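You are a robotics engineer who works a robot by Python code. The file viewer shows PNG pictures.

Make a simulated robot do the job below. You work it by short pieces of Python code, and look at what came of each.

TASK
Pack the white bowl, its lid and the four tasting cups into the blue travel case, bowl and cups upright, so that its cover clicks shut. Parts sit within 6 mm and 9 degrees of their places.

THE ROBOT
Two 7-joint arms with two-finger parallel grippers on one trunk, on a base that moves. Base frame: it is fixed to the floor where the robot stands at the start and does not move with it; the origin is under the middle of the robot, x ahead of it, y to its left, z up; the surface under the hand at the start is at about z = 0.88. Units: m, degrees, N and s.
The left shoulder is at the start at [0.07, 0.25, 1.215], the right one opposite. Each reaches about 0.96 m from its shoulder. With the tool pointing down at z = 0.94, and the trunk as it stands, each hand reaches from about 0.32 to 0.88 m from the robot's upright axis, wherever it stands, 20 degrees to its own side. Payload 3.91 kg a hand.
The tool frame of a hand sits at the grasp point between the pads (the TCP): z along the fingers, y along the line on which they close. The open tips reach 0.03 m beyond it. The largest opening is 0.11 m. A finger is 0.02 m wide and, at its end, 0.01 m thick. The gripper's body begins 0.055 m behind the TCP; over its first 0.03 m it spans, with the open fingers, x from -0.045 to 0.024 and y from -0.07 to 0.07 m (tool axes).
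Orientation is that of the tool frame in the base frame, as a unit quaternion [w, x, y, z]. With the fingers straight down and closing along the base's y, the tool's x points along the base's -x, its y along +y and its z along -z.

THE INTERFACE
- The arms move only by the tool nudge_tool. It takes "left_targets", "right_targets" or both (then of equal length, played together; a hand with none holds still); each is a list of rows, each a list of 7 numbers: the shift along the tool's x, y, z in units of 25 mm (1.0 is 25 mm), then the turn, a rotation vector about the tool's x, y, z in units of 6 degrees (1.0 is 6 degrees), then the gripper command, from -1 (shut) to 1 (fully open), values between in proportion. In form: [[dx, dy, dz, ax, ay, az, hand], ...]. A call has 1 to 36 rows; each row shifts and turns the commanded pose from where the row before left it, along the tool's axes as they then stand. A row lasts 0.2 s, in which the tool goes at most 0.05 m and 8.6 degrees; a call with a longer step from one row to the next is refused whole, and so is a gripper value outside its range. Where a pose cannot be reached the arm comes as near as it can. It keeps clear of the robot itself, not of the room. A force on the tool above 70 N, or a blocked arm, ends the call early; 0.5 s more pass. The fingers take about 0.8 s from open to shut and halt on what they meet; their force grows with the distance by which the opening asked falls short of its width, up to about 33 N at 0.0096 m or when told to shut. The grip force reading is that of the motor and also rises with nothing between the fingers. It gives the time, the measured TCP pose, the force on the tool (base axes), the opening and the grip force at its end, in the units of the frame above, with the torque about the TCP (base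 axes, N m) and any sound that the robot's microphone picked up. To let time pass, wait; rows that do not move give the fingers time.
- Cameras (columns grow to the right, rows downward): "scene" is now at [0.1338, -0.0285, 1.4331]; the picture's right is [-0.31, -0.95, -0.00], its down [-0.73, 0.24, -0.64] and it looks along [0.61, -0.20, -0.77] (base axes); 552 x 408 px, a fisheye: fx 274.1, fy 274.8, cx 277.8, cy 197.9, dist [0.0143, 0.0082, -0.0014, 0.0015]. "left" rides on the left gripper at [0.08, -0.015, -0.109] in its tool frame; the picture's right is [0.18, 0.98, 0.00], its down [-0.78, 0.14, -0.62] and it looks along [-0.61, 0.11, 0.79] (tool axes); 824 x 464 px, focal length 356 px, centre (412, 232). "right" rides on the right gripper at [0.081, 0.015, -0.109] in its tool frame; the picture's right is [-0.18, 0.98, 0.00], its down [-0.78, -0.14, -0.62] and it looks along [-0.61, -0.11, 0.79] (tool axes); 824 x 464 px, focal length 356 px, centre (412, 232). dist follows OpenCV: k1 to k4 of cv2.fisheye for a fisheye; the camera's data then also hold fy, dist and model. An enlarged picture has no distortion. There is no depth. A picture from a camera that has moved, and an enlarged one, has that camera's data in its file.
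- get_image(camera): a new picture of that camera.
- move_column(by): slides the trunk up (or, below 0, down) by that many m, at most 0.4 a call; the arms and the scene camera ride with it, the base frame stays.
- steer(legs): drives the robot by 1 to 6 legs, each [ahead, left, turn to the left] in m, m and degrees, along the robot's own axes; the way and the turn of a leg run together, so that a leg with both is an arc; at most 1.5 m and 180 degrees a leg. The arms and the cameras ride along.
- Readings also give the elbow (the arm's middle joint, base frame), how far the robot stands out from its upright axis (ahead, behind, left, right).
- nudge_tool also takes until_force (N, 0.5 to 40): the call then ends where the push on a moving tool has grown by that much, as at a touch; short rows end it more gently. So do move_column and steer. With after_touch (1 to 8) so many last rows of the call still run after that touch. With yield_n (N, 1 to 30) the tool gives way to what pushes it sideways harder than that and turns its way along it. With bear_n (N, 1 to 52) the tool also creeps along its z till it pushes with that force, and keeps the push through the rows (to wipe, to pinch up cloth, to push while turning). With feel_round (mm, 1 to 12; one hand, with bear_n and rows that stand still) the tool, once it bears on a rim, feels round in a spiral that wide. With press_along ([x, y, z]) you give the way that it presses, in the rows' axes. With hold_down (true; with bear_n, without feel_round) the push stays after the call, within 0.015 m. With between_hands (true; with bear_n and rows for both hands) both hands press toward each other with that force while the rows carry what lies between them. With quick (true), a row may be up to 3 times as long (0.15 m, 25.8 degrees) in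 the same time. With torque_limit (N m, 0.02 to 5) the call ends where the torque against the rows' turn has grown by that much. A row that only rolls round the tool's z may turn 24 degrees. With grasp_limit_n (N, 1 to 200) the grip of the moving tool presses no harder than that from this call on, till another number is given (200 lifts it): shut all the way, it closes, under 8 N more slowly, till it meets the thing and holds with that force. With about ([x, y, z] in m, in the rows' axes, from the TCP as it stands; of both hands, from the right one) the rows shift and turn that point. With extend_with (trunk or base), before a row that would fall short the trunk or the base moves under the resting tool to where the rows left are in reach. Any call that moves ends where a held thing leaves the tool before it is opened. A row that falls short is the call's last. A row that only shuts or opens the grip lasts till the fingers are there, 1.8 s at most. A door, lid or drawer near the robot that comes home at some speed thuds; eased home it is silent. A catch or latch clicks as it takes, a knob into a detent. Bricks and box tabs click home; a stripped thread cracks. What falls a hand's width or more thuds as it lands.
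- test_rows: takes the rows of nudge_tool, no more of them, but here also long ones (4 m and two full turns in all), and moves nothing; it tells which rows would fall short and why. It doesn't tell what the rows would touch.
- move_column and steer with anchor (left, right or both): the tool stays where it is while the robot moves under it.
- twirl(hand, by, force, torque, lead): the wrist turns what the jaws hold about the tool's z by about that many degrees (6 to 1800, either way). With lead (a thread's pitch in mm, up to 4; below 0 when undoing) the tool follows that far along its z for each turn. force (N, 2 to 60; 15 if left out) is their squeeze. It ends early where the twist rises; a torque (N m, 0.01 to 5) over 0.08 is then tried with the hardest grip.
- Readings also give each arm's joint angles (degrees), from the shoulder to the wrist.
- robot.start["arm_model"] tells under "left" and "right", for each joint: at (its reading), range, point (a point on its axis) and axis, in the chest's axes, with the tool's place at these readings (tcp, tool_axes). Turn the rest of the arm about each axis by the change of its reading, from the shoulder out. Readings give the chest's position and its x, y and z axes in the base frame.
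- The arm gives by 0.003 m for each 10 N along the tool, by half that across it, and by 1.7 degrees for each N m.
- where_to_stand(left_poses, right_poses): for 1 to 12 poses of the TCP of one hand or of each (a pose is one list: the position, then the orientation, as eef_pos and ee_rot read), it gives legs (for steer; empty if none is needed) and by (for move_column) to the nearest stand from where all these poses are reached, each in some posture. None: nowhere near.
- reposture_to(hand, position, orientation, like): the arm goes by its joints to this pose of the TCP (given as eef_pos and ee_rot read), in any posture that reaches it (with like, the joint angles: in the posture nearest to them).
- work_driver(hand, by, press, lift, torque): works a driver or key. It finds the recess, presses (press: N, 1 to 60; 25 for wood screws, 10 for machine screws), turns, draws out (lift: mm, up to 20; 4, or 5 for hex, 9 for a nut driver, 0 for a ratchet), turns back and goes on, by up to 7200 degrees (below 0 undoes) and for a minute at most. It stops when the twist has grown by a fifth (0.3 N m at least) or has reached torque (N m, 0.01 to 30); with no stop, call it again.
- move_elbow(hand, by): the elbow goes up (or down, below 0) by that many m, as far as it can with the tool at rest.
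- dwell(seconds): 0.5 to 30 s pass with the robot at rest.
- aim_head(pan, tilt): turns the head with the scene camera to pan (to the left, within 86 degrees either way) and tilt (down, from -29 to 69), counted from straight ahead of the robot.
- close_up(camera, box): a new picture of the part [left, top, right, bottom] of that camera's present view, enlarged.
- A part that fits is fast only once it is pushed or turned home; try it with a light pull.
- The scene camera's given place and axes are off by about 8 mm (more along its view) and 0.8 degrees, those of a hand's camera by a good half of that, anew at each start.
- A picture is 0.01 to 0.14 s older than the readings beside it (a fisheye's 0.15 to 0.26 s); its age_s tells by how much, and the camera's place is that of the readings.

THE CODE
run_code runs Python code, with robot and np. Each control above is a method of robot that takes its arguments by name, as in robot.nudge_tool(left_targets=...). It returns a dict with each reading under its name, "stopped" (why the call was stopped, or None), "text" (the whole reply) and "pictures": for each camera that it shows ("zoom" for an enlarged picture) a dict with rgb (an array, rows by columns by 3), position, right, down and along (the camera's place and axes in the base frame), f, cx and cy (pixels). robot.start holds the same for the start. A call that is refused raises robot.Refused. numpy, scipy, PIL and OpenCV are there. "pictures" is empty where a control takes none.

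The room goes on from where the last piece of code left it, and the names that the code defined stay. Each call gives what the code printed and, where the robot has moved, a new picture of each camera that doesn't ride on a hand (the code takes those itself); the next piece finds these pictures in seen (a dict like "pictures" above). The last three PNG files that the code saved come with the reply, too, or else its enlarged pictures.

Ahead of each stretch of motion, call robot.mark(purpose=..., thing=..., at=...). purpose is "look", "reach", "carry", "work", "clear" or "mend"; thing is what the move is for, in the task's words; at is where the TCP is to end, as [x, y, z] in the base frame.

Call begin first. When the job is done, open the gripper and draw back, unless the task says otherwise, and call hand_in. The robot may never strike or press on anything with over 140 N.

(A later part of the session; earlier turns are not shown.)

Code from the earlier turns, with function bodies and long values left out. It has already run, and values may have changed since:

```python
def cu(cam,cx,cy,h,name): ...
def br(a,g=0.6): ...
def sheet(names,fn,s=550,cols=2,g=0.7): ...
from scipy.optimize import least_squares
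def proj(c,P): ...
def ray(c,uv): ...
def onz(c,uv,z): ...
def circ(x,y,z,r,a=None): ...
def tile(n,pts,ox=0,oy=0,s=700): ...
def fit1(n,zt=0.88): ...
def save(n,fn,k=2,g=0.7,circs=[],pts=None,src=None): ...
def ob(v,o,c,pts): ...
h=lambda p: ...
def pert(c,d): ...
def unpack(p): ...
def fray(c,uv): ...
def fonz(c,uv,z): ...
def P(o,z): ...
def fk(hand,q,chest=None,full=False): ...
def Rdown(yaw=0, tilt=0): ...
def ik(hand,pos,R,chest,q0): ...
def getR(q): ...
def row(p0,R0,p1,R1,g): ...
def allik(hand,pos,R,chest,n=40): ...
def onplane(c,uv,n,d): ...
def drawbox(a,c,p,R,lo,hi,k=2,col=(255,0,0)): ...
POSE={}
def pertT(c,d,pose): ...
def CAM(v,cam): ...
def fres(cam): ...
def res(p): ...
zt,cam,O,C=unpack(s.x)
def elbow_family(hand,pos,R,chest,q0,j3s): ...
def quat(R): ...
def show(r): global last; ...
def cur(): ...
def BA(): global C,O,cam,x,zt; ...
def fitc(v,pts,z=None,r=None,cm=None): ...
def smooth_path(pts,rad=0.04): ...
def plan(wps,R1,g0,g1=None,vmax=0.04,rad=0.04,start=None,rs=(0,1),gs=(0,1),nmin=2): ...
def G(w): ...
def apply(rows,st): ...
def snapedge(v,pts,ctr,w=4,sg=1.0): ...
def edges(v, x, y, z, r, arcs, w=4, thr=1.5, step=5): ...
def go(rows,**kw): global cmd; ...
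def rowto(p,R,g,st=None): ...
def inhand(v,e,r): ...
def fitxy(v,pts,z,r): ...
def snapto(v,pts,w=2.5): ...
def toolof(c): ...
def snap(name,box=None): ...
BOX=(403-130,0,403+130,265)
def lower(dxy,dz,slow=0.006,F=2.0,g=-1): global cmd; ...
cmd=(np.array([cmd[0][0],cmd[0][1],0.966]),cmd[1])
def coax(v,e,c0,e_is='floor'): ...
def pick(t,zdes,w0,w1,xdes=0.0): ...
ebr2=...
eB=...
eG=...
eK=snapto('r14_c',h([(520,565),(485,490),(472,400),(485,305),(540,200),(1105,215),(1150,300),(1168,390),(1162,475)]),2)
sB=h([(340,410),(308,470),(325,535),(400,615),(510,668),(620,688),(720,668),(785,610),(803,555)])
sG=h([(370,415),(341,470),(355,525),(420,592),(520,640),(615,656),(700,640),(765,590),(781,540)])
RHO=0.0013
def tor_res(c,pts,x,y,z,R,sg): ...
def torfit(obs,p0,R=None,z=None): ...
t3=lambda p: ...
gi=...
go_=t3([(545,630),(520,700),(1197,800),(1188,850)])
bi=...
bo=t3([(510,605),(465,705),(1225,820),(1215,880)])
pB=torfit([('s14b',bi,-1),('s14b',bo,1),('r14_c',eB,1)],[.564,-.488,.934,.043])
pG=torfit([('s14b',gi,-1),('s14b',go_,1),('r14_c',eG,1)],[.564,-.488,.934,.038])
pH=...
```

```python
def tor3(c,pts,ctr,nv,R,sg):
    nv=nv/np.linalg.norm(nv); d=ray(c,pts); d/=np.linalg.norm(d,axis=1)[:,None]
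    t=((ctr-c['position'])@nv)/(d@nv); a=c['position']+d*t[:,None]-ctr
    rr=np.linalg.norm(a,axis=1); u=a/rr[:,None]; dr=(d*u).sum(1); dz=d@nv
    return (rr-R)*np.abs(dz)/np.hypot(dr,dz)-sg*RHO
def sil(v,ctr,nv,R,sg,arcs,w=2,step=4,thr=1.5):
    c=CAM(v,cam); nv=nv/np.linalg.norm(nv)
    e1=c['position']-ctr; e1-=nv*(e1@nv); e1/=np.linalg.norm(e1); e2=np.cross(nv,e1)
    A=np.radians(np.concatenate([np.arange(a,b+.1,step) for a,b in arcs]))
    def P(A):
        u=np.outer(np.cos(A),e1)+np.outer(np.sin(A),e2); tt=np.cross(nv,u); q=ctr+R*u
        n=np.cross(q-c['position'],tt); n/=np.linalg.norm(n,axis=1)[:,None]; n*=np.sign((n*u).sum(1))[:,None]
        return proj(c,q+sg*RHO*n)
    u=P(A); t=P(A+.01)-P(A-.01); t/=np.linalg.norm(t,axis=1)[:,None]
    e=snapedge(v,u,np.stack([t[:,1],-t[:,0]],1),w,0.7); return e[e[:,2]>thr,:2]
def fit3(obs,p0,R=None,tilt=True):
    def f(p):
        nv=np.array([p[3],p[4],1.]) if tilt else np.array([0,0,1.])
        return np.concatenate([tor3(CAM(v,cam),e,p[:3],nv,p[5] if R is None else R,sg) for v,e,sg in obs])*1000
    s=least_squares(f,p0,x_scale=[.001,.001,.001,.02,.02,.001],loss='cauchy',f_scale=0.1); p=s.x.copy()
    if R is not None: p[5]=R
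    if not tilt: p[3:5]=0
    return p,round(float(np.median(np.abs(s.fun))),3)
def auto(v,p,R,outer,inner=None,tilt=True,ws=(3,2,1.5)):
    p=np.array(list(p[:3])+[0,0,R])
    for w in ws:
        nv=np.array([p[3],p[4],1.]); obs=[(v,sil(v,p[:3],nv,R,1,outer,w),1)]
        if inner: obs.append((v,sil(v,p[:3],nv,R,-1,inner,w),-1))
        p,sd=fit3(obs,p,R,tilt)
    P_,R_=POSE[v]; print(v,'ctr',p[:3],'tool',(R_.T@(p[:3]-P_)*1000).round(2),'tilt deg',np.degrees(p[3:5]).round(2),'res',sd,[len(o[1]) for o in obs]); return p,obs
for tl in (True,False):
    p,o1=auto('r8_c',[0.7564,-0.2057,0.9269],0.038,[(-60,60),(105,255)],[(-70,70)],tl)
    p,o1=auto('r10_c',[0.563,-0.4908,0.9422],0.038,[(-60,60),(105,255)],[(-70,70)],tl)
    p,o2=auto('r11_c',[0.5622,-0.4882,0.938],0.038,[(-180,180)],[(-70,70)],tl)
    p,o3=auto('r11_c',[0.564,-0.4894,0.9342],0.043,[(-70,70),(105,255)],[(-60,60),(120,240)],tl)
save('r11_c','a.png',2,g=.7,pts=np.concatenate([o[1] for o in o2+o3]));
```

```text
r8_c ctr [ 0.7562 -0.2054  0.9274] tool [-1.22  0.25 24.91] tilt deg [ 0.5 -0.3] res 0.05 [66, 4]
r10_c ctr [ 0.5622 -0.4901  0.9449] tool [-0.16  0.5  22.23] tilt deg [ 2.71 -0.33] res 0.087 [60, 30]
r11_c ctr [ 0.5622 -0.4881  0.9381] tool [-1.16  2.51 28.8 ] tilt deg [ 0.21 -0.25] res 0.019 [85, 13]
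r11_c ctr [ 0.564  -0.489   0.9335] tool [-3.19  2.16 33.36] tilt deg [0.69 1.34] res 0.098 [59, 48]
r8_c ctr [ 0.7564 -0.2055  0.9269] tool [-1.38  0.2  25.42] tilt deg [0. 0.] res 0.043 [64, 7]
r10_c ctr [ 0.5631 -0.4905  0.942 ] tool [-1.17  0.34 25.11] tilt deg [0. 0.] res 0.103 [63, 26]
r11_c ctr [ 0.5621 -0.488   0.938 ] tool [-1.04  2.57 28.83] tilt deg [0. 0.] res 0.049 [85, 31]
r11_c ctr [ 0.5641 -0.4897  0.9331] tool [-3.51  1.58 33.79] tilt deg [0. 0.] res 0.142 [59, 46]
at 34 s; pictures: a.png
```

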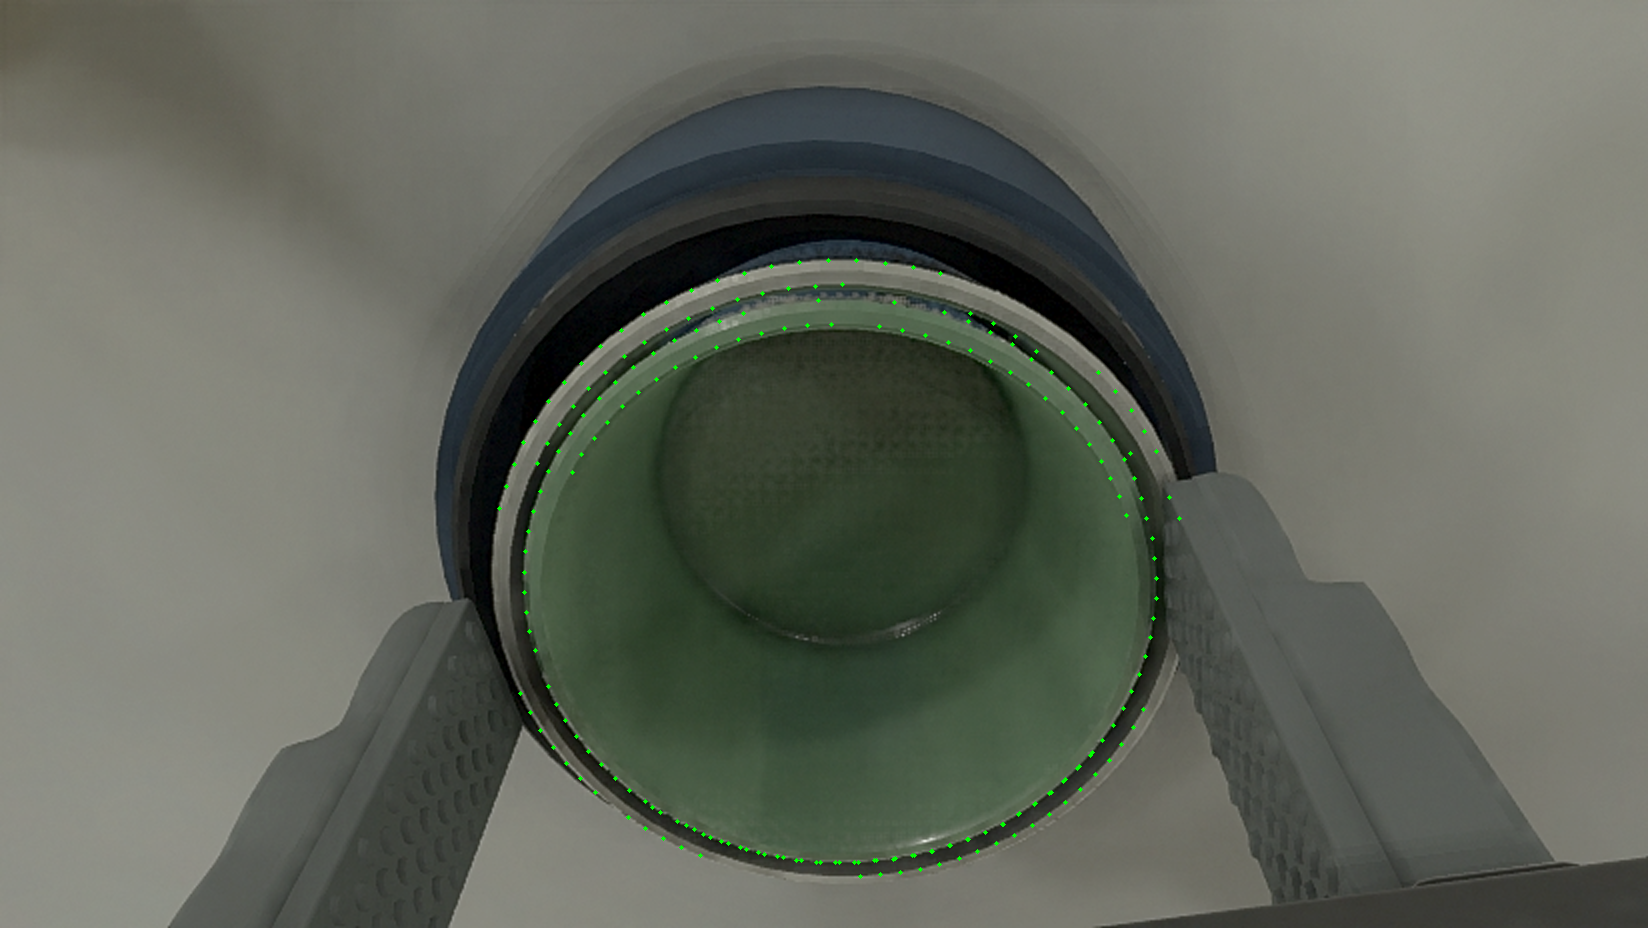

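```python
def lower2(dx,dy,dz,F=2.0):
    global cmd
    n=max(3,int(np.ceil(dz/0.005))); rows=[[dx/2/.025 if i<2 else 0,dy/2/.025 if i<2 else 0,dz/n/.025,0,0,0,-1] for i in range(n)]
    r=go(rows,until_force=F)
    if r['stopped']: cmd=(np.array([cmd[0][0],cmd[0][1],r['right_eef_pos'][2]-0.001]),cmd[1])
    return r
r=lower2(0.0007,0.0004,0.0262)
snap('r15_c',BOX); save('r15_c','a.png',2,g=.6);
cu('scene',383,162,20,'s15'); save('s15','b.png',2,g=.55);
```

```text
{'stopped': None, 'clock': 35.8, 'right_eef_pos': [0.5646, -0.4901, 0.9692], 'right_ee_rot': [0.001, 0.157, 0.988, 0.0], 'right_contact_force': [0.6, -0.4, 0.6], 'right_moment': [0.12, 0.03, 0.0], 'right_opening': 0.0668, 'right_gripper_force': 12.6, 'right_joint angles': [77.3, 71.0, -82.2, 95.7, -94.8, 86.1, -137.3], 'robot x, y, heading': [0.0016, -0.0009, -0.2], 'chest position': [0.0052, -0.0021, 1.2179]}
["right joints allow a turn about the tool's z of: [310.0, -30.0]"]
cmd [ 0.5637 -0.4899  0.9688] meas-cmd mm [ 0.8937 -0.1566  0.4   ] [-0.02 -0.11 -0.06]
at 36 s; pictures: scene, a.png, b.png
```

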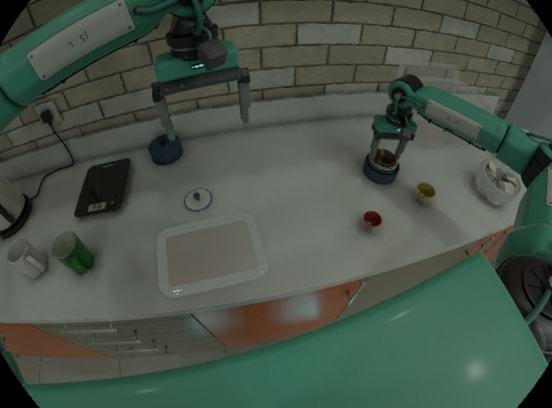

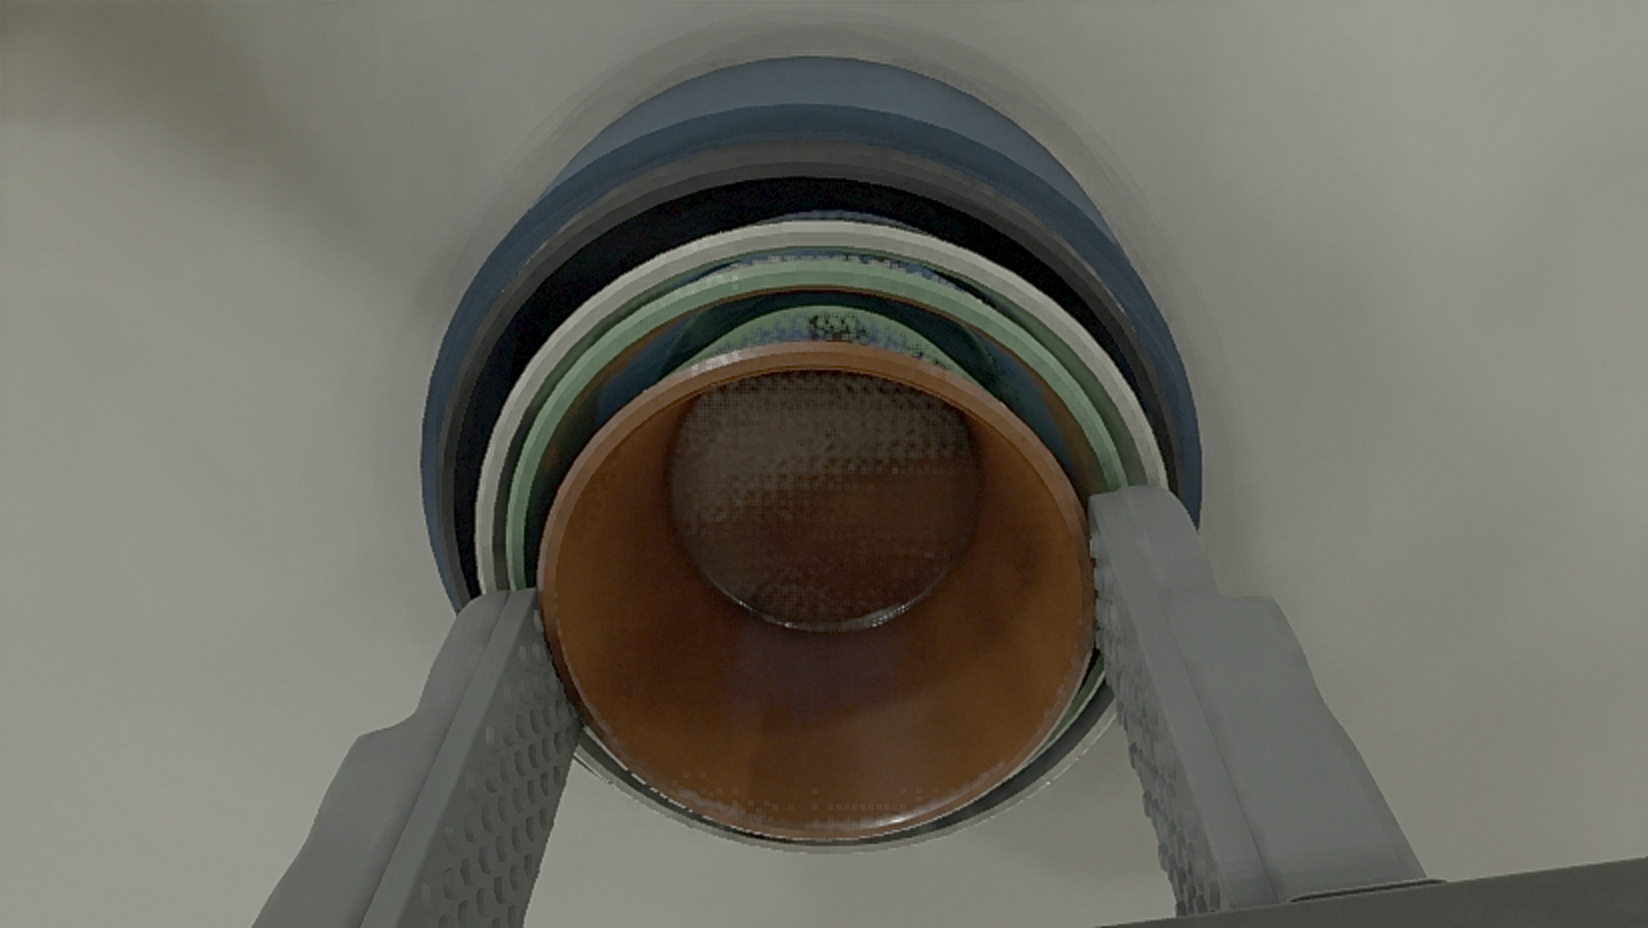

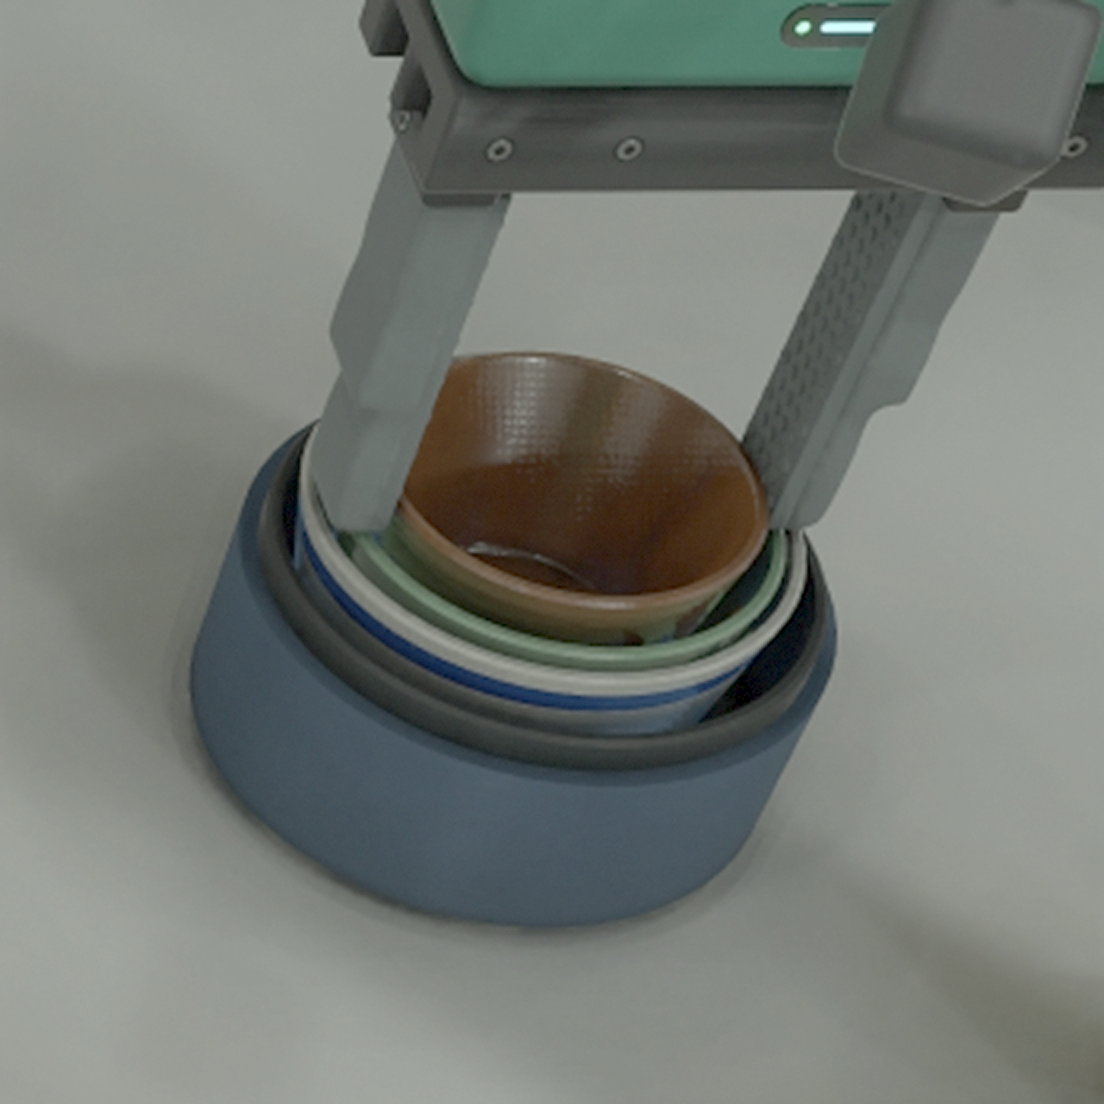

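```python
e=snapto('r15_c',h([(508,575),(510,505),(540,410),(610,330),(720,274),(820,260),(930,278),(1030,335),(1100,420),(1125,480),(1090,710),(1055,750)]),2)
tG=inhand('r15_c',e,0.0393)
robot.mark(purpose='clear',thing='brown tasting cup',at=[0.564,-0.49,1.0])
r=go([[0,0,-0.05,0,0,0,-1],[0,0,0,0,0,0,G(0.072)]])
snap('r16_c',BOX); save('r16_c','a.png',2,g=.6);
```

```text
held rim [ 0.5629 -0.4888  0.9395] sd 0.17 tool mm [ 2.5855  0.9674 30.2669]
{'stopped': None, 'clock': 37.0, 'right_eef_pos': [0.5639, -0.4894, 0.9702], 'right_ee_rot': [-0.002, 0.157, 0.988, 0.0], 'right_contact_force': [-0.3, -0.2, -0.5], 'right_moment': [0.01, 0.0, -0.02], 'right_opening': 0.0716, 'right_gripper_force': 0.1, 'right_joint angles': [77.3, 71.0, -82.1, 95.5, -94.5, 86.3, -137.5], 'robot x, y, heading': [0.0016, -0.0009, -0.2], 'chest position': [0.0051, -0.002, 1.2179]}
["right joints allow a turn about the tool's z of: [310.0, -30.0]"]
cmd [ 0.5637 -0.4899  0.9701] meas-cmd mm [0.1937 0.5434 0.15  ] [ 0.04  0.23 -0.06]
at 37 s; pictures: scene, a.png
```

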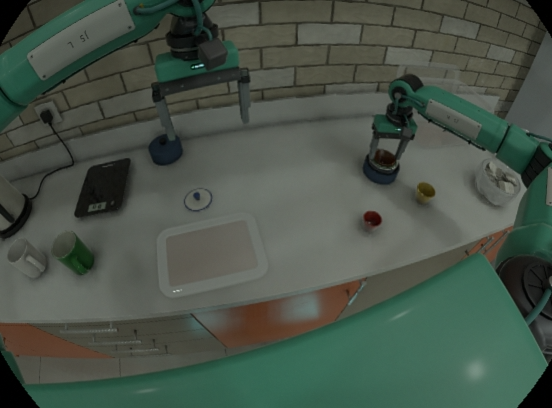

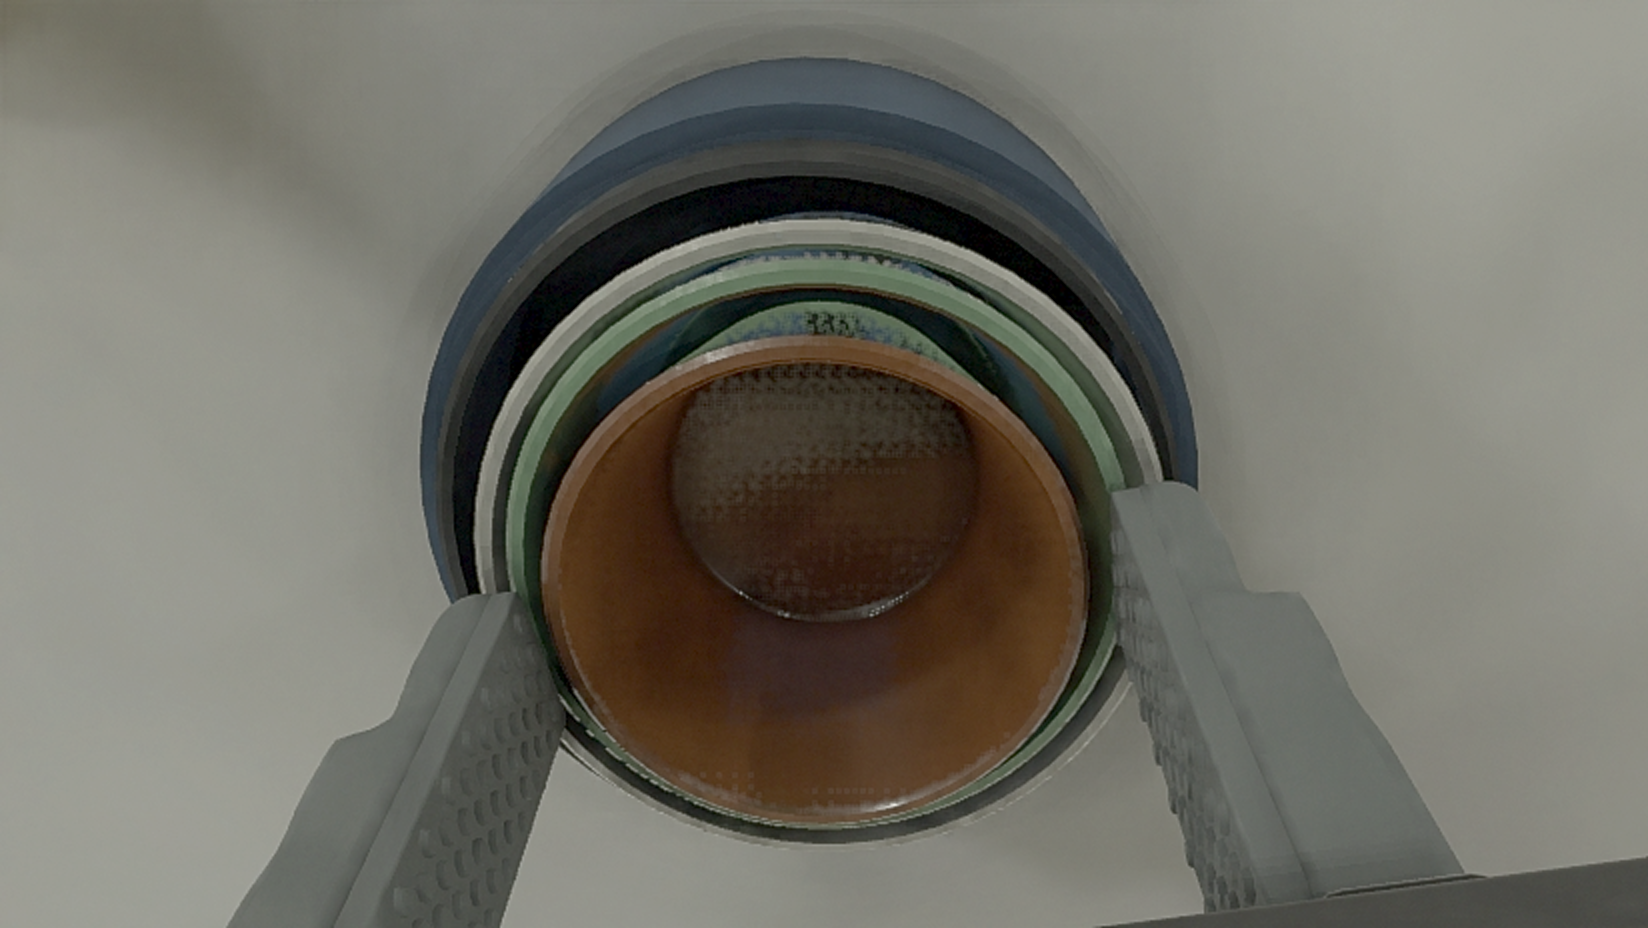

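```python
e=snapto('r16_c',h([(542,580),(560,490),(620,408),(715,352),(816,336),(918,352),(1003,402),(1065,480),(1089,580),(1067,670),(1003,755),(915,806),(818,822),(715,805),(628,755),(568,675)]),2)
tH=inhand('r16_c',e,0.0337)
e=snapto('r16_c',h([(510,580),(510,505),(540,410),(610,328),(720,272),(820,258),(930,276),(1030,333),(1100,420),(1122,478),(1090,700),(1040,755),(620,765)]),2)
tG=inhand('r16_c',e,0.0393)
e=snapto('r16_c',h([(480,590),(474,530),(495,410),(570,305),(690,238),(820,218),(950,240),(1060,305),(1135,400),(1162,475),(1100,735),(1000,810),(830,848),(680,825),(590,770)]),2)
tB=inhand('r16_c',e,0.0443)
e=snapto('r16_c',h([(445,585),(420,460),(436,360),(490,262),(1130,270),(1175,355),(1197,460)]),2)
tK=inhand('r16_c',e,0.0532)
cu('scene',383,162,20,'s16'); save('s16','b.png',3,g=.6);
```

```text
held rim [ 0.5636 -0.4888  0.9413] sd 0.16 tool mm [ 1.3471 -0.159  28.5143]
held rim [ 0.5627 -0.4877  0.9379] sd 0.2 tool mm [ 2.5168  0.5937 31.8907]
held rim [ 0.5642 -0.4884  0.9347] sd 0.32 tool mm [ 0.8768  0.4206 35.1065]
held rim [ 0.5641 -0.4903  0.9193] sd 0.16 tool mm [ 0.3528 -1.5193 50.457 ]
at 37 s; pictures: b.png
```

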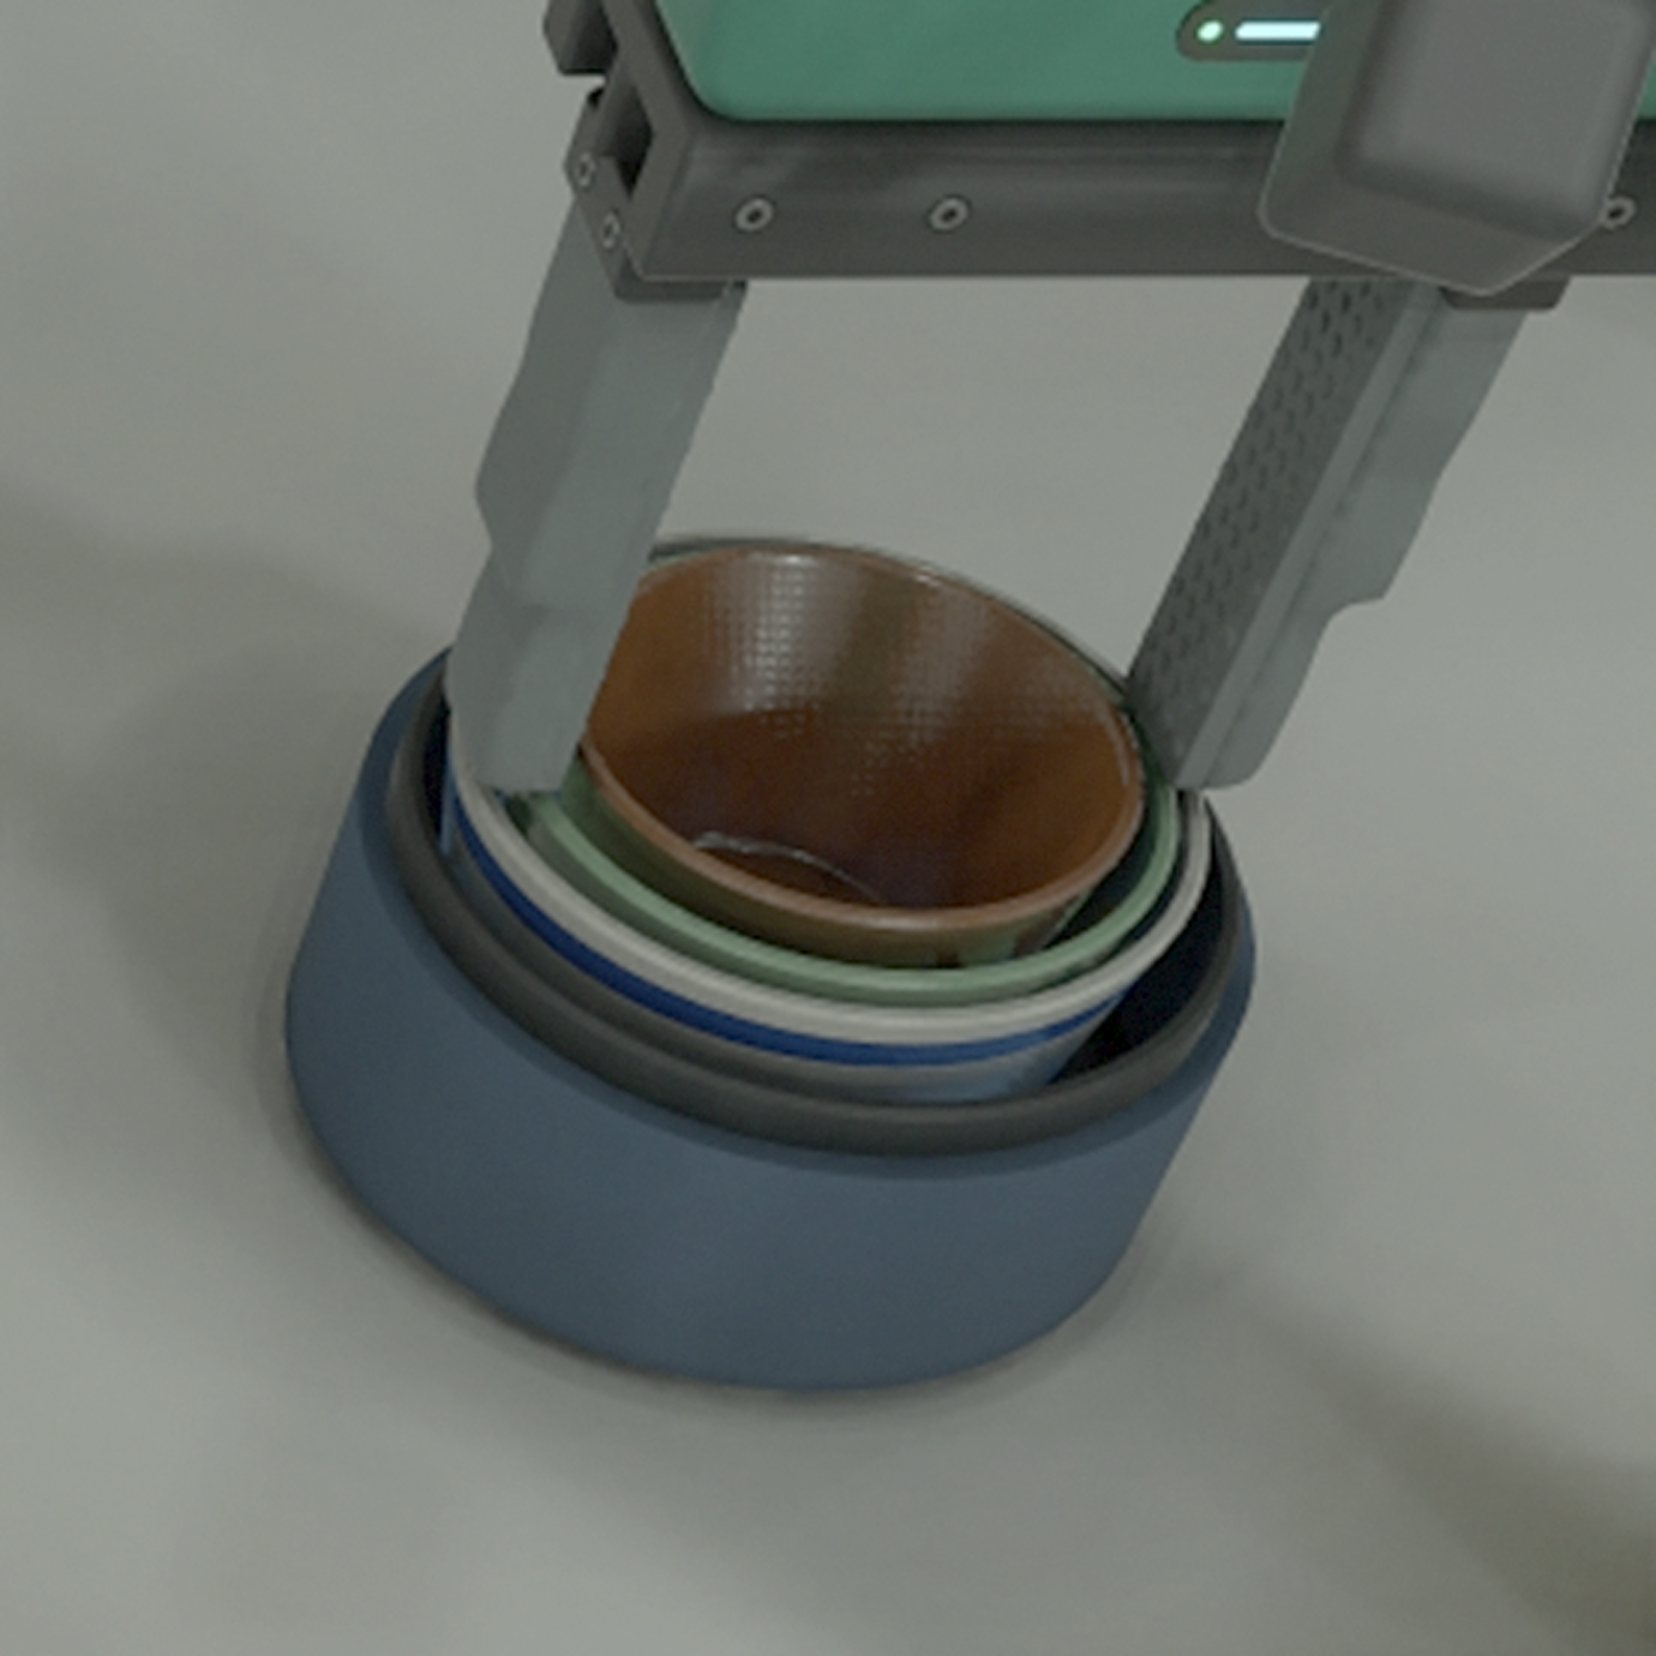

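```python
Y=np.array(O['yellow'])
robot.mark(purpose='reach',thing='yellow tasting cup',at=[float(Y[0]),float(Y[1]),0.946])
rows=plan([[*cmd[0][:2],1.005],[*Y,1.005],[*Y,0.956]],Rdown(-18),G(0.072),G(0.076),vmax=0.04,rad=0.03,start=cmd,gs=(0.3,0.6))
t=robot.test_rows(right_targets=rows); print(len(rows),t['text'])
r=go(rows)
snap('r17_c',BOX); save('r17_c','a.png',2,g=.7,src=CAM('r17_c',cam),circs=[(*O['yellow'],zt+C['yellow','top'][0],C['yellow','top'][1])]);
```

```text
8 every row is in reach
{'stopped': None, 'clock': 39.1, 'right_eef_pos': [0.4302, -0.5597, 0.9564], 'right_ee_rot': [-0.002, 0.157, 0.988, 0.0], 'right_contact_force': [-1.1, 0.3, 0.3], 'right_moment': [-0.02, 0.0, 0.02], 'right_opening': 0.0758, 'right_gripper_force': 0.1, 'right_joint angles': [71.4, 92.1, -82.7, 109.8, -93.3, 79.1, -143.8], 'robot x, y, heading': [0.0016, -0.0009, -0.2], 'chest position': [0.0031, -0.0016, 1.2172]}
["right joints allow a turn about the tool's z of: [310.0, -20.0]"]
cmd [ 0.4303 -0.5594  0.956 ] meas-cmd mm [-0.0766 -0.2827  0.4   ] [ 0.04  0.23 -0.06]
at 39 s; pictures: scene, a.png
```

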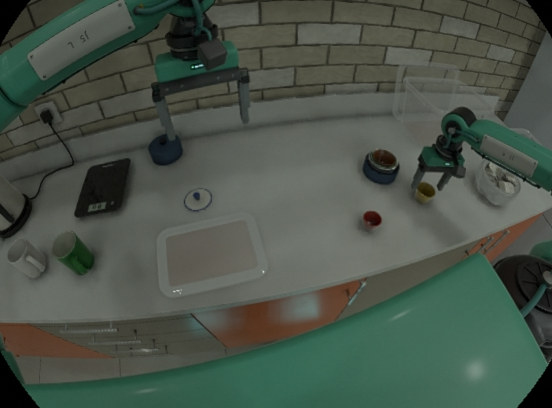

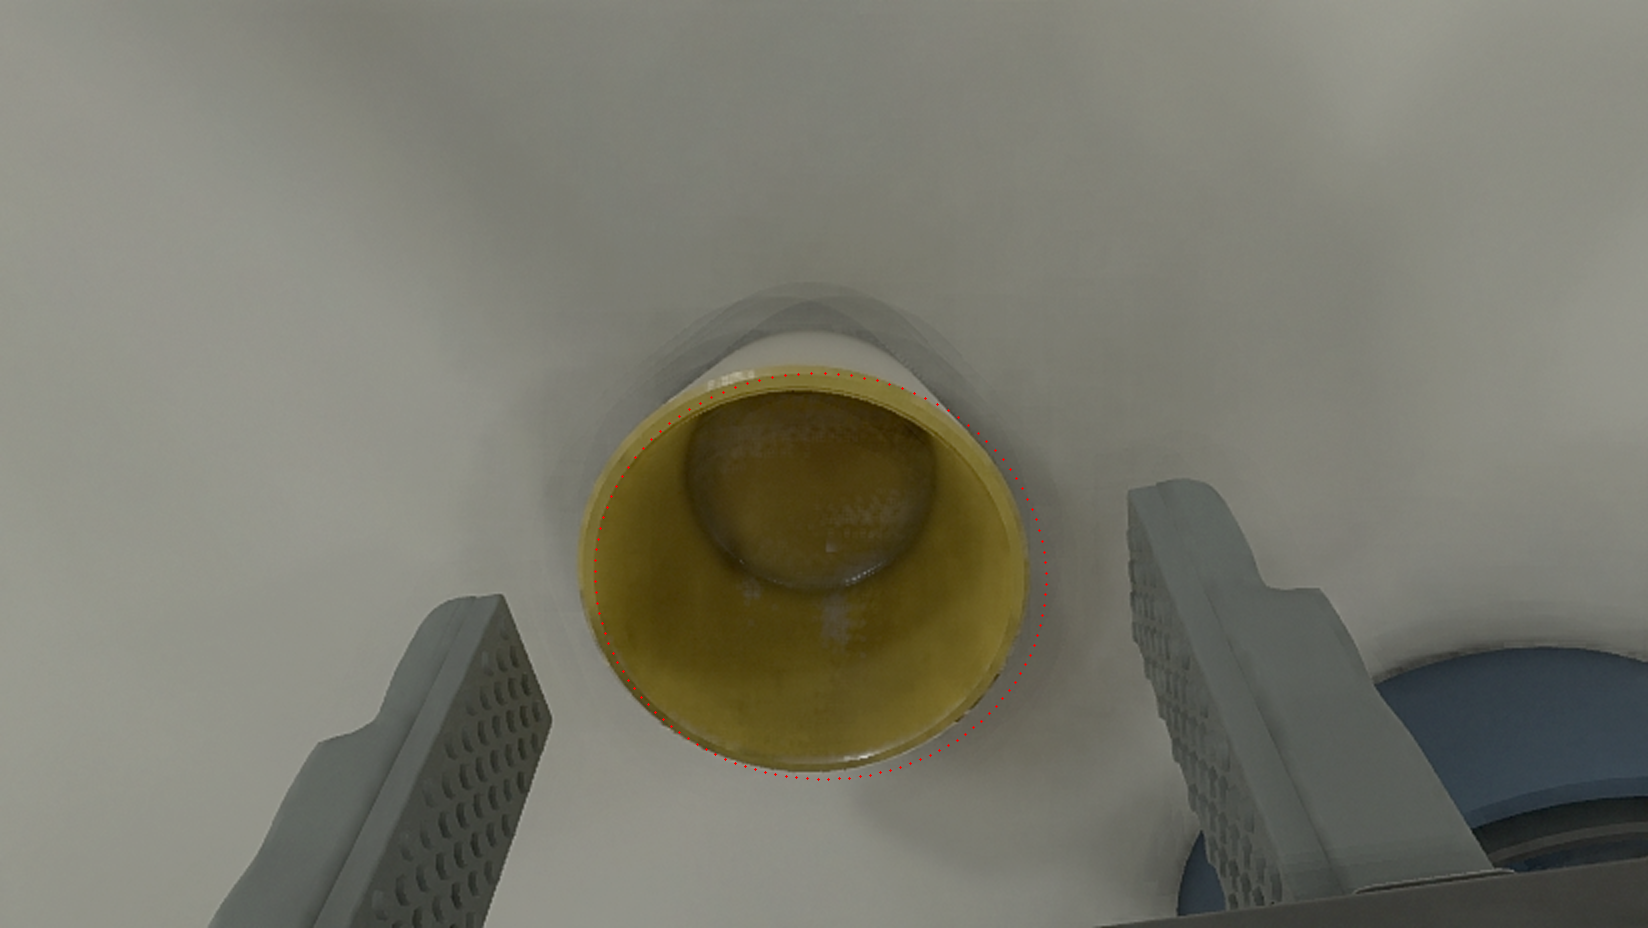

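```python
ey=snapto('r17_c',h([(578,570),(595,490),(645,422),(720,378),(803,365),(885,379),(958,422),(1010,490),(1029,570),(1010,650),(960,716),(885,759),(805,772),(720,757),(645,712),(597,645)]),2)
for rr in (0.0284,0.0289): inhand('r17_c',ey,rr)
t=inhand('r17_c',ey,0.0286)
r=pick(t,0.0255,0.072,0.067,xdes=0.0005)
snap('r18_c',BOX); save('r18_c','a.png',2,g=.7);
```

```text
held rim [ 0.4276 -0.5603  0.9221] sd 0.14 tool mm [ 2.2903 -1.5948 32.5342]
held rim [ 0.4287 -0.561   0.9196] sd 0.14 tool mm [ 0.9958 -1.9441 35.0293]
held rim [ 0.428  -0.5606  0.9211] sd 0.14 tool mm [ 1.7725 -1.7345 33.5322]
{'stopped': None, 'clock': 40.9, 'right_eef_pos': [0.4293, -0.5599, 0.9485], 'right_ee_rot': [-0.002, 0.157, 0.988, 0.002], 'right_contact_force': [-0.3, -0.1, 0.0], 'right_moment': [-0.02, -0.03, 0.0], 'right_opening': 0.0569, 'right_gripper_force': 13.1, 'right_joint angles': [70.6, 92.1, -83.1, 109.5, -93.4, 77.9, -144.1], 'robot x, y, heading': [0.0016, -0.0009, -0.2], 'chest position': [0.0031, -0.0017, 1.2171]}
["right joints allow a turn about the tool's z of: [310.0, -20.0]"]
cmd [ 0.4285 -0.5607  0.948 ] meas-cmd mm [0.7696 0.7737 0.5322] [ 0.26  0.19 -0.06]
at 41 s; pictures: scene, a.png
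```

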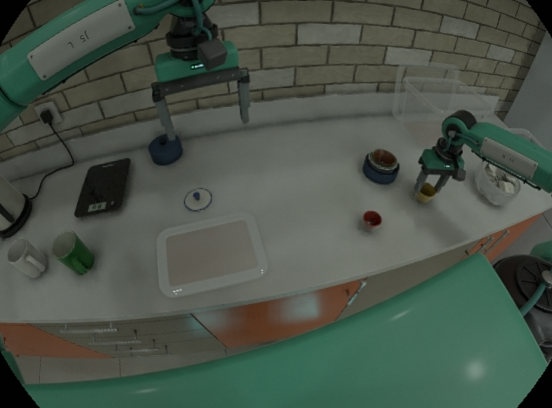

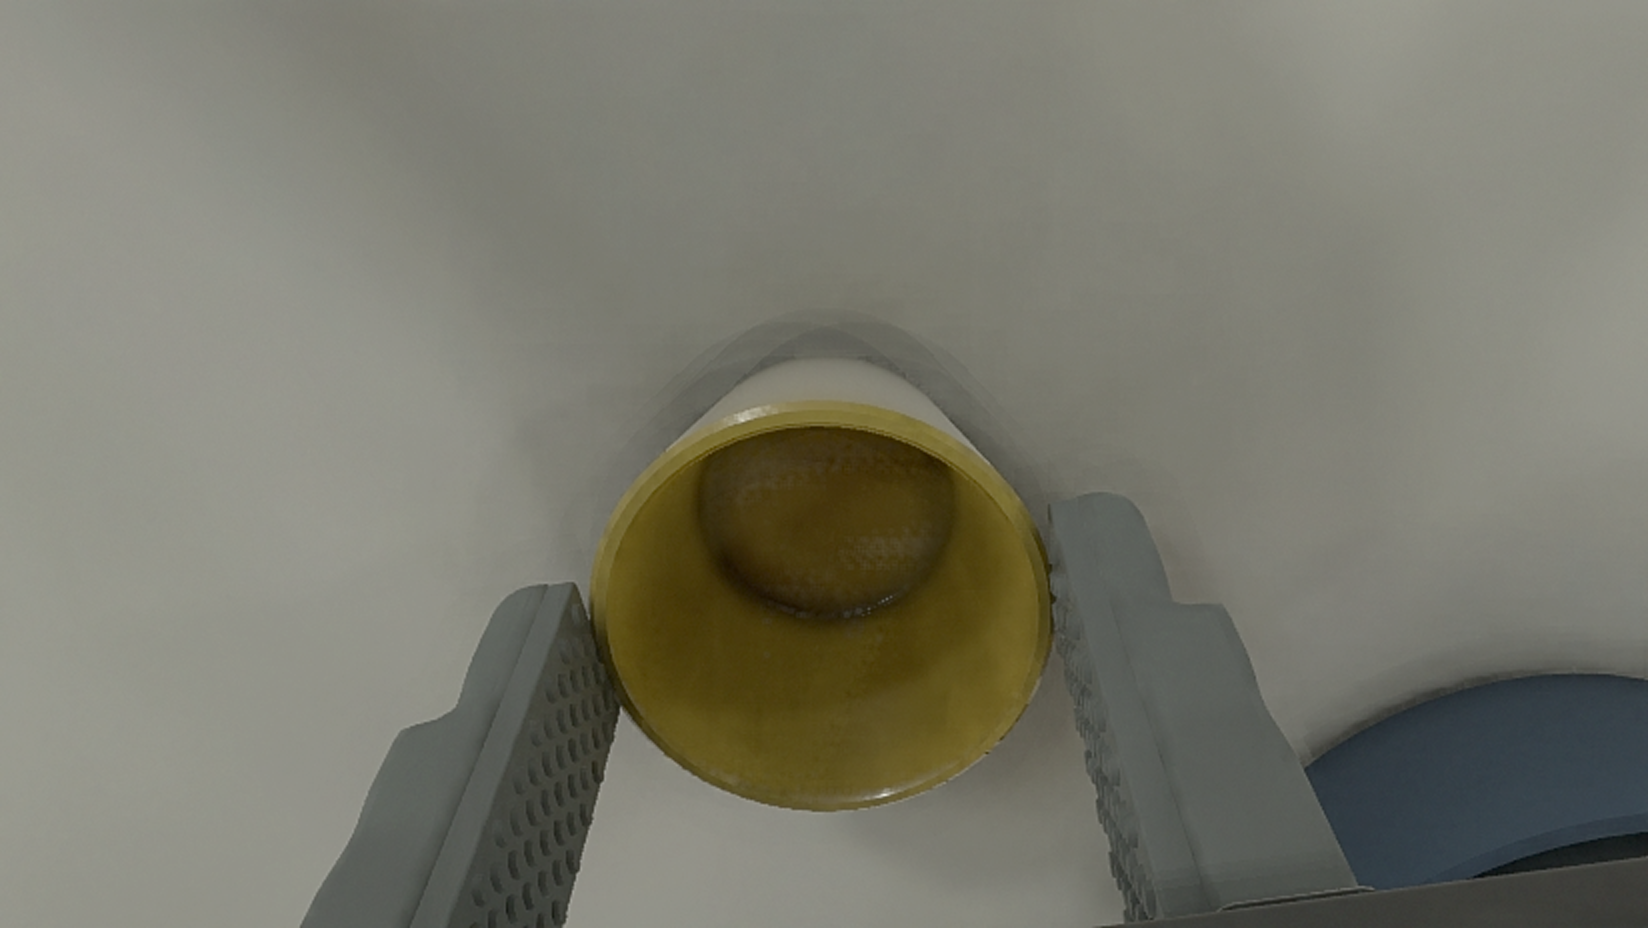

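```python
ey2=snapto('r18_c',h([(590,610),(606,530),(657,460),(735,414),(822,400),(905,414),(982,460),(1034,530),(1054,610),(1036,688),(985,755),(905,797),(822,811),(737,796),(660,750),(608,685)]),2)
ty=inhand('r18_c',ey2,0.02875)
stack=np.array([0.5637,-0.4899])+(Rdown(-18)@np.array([0.00135,-0.0002,0]))[:2]
T=stack-(Rdown(-18)@ty)[:2]; print(T)
if ty[2]<0.0278:
    robot.mark(purpose='carry',thing='yellow tasting cup',at=[float(T[0]),float(T[1]),0.974])
    rows=plan([[*cmd[0][:2],1.04],[*T,1.04],[*T,0.998]],Rdown(-18),-1,vmax=0.033,rad=0.035,start=cmd)
    t=robot.test_rows(right_targets=rows); print(len(rows),t['text'])
    r=go(rows)
    snap('r19_c',BOX); save('r19_c','a.png',2,g=.6);
```

```text
held rim [ 0.4301 -0.5604  0.9214] sd 0.11 tool mm [-0.6809  0.2399 27.4187]
[ 0.5616 -0.4897]
10 every row is in reach
{'stopped': None, 'clock': 43.3, 'right_eef_pos': [0.5622, -0.4892, 0.9993], 'right_ee_rot': [-0.002, 0.157, 0.988, 0.002], 'right_contact_force': [-0.4, 0.0, -0.2], 'right_moment': [0.0, 0.0, 0.01], 'right_opening': 0.0569, 'right_gripper_force': 12.4, 'right_joint angles': [80.0, 71.7, -80.9, 96.6, -93.0, 89.8, -137.2], 'robot x, y, heading': [0.0016, -0.0009, -0.2], 'chest position': [0.0037, -0.0016, 1.216]}
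["right joints allow a turn about the tool's z of: [310.0, -30.0]"]
cmd [ 0.5616 -0.4897  0.998 ] meas-cmd mm [0.5674 0.4908 1.3   ] [ 0.26  0.19 -0.06]
at 43 s; pictures: scene, a.png
```

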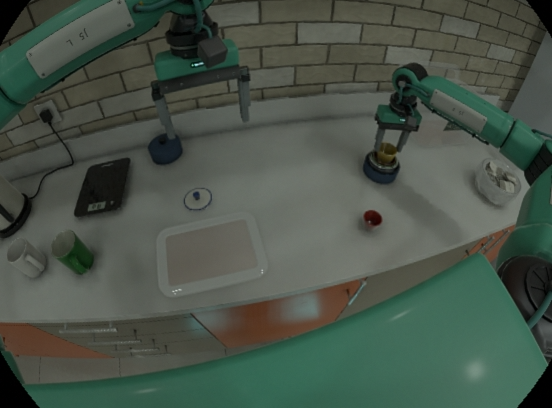

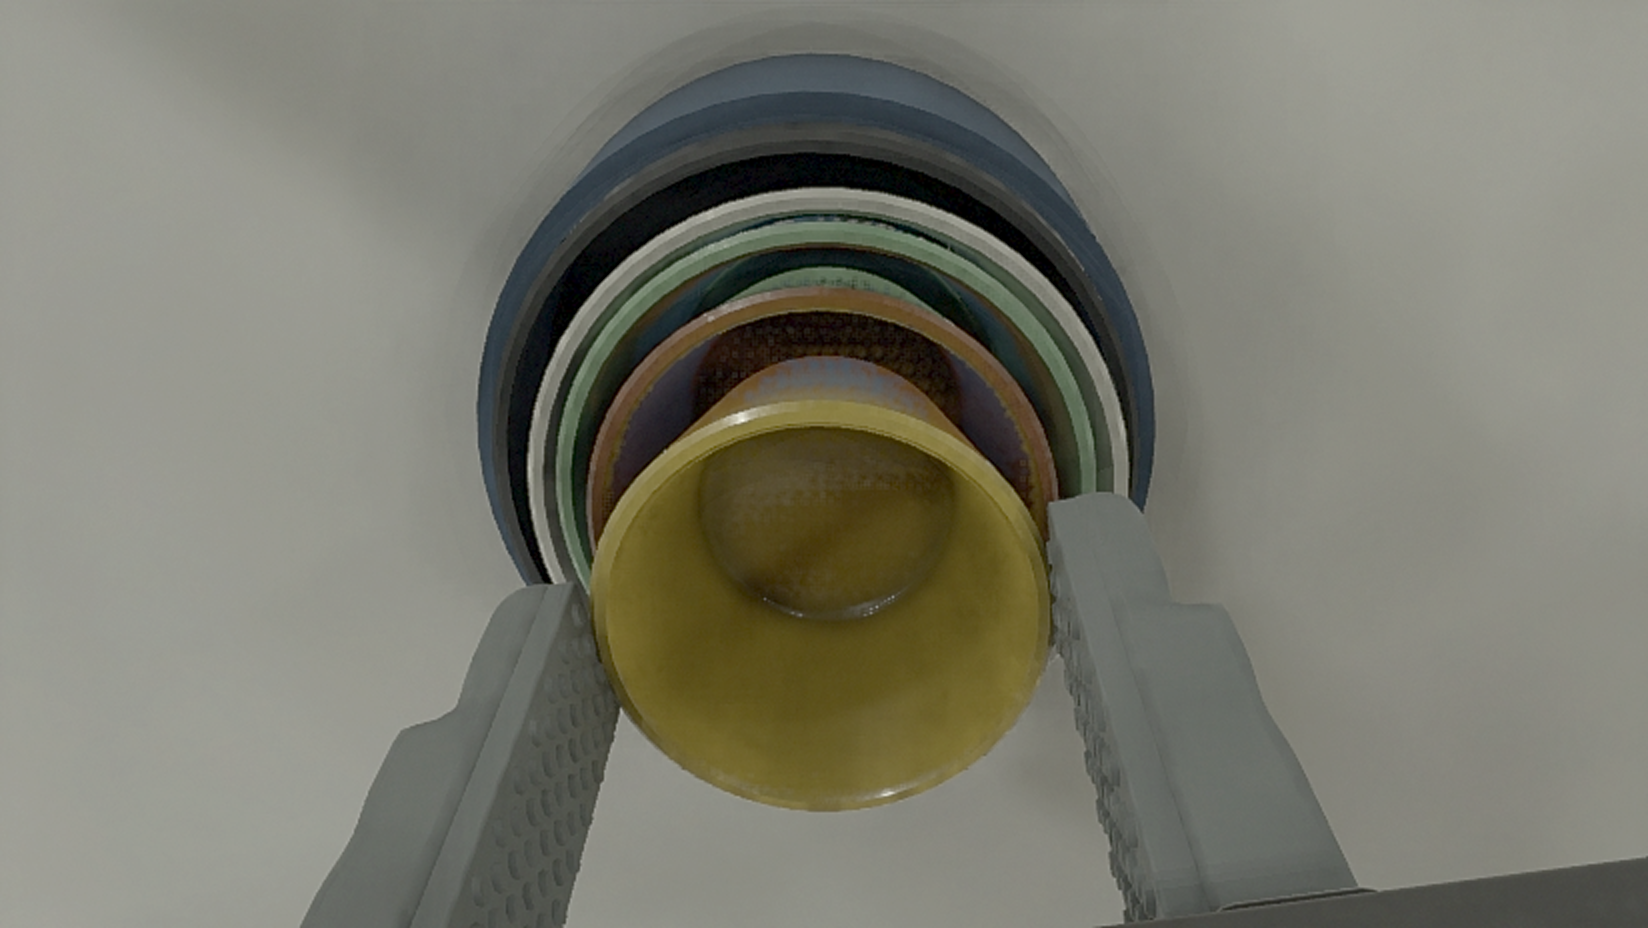

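```python
e=snapto('r19_c',h([(592,540),(588,490),(605,415),(655,345),(735,299),(822,287),(905,301),(985,350),(1038,420),(1058,490)]),2)
tb=inhand('r19_c',e,0.0337); ty=inhand('r19_c',snapto('r19_c',ey2,1.5),0.02875)
d=tb-ty; print(d)
assert np.hypot(d[0],d[1])<0.003
r=lower2(d[0]-0.0002,d[1]-0.0003,cmd[0][2]-0.9738)
snap('r20_c',BOX); save('r20_c','a.png',2,g=.6);
```

```text
held rim [ 0.5622 -0.4901  0.942 ] sd 0.13 tool mm [-1.2932 -0.3779 56.8774]
held rim [ 0.5617 -0.4895  0.9716] sd 0.16 tool mm [-0.6031  0.2758 27.2785]
[-0.0007 -0.0007  0.0296]
{'stopped': None, 'clock': 44.7, 'right_eef_pos': [0.5618, -0.4911, 0.9759], 'right_ee_rot': [-0.002, 0.157, 0.988, 0.002], 'right_contact_force': [-0.2, -0.1, -0.4], 'right_moment': [0.0, 0.03, 0.01], 'right_opening': 0.0569, 'right_gripper_force': 12.9, 'right_joint angles': [77.8, 71.4, -81.6, 95.8, -94.0, 87.1, -137.7], 'robot x, y, heading': [0.0016, -0.0009, -0.2], 'chest position': [0.0037, -0.0017, 1.216]}
["right joints allow a turn about the tool's z of: [310.0, -30.0]"]
cmd [ 0.5622 -0.4909  0.9738] meas-cmd mm [-0.3844 -0.2272  2.1   ] [ 0.26  0.19 -0.06]
at 45 s; pictures: scene, a.png
```

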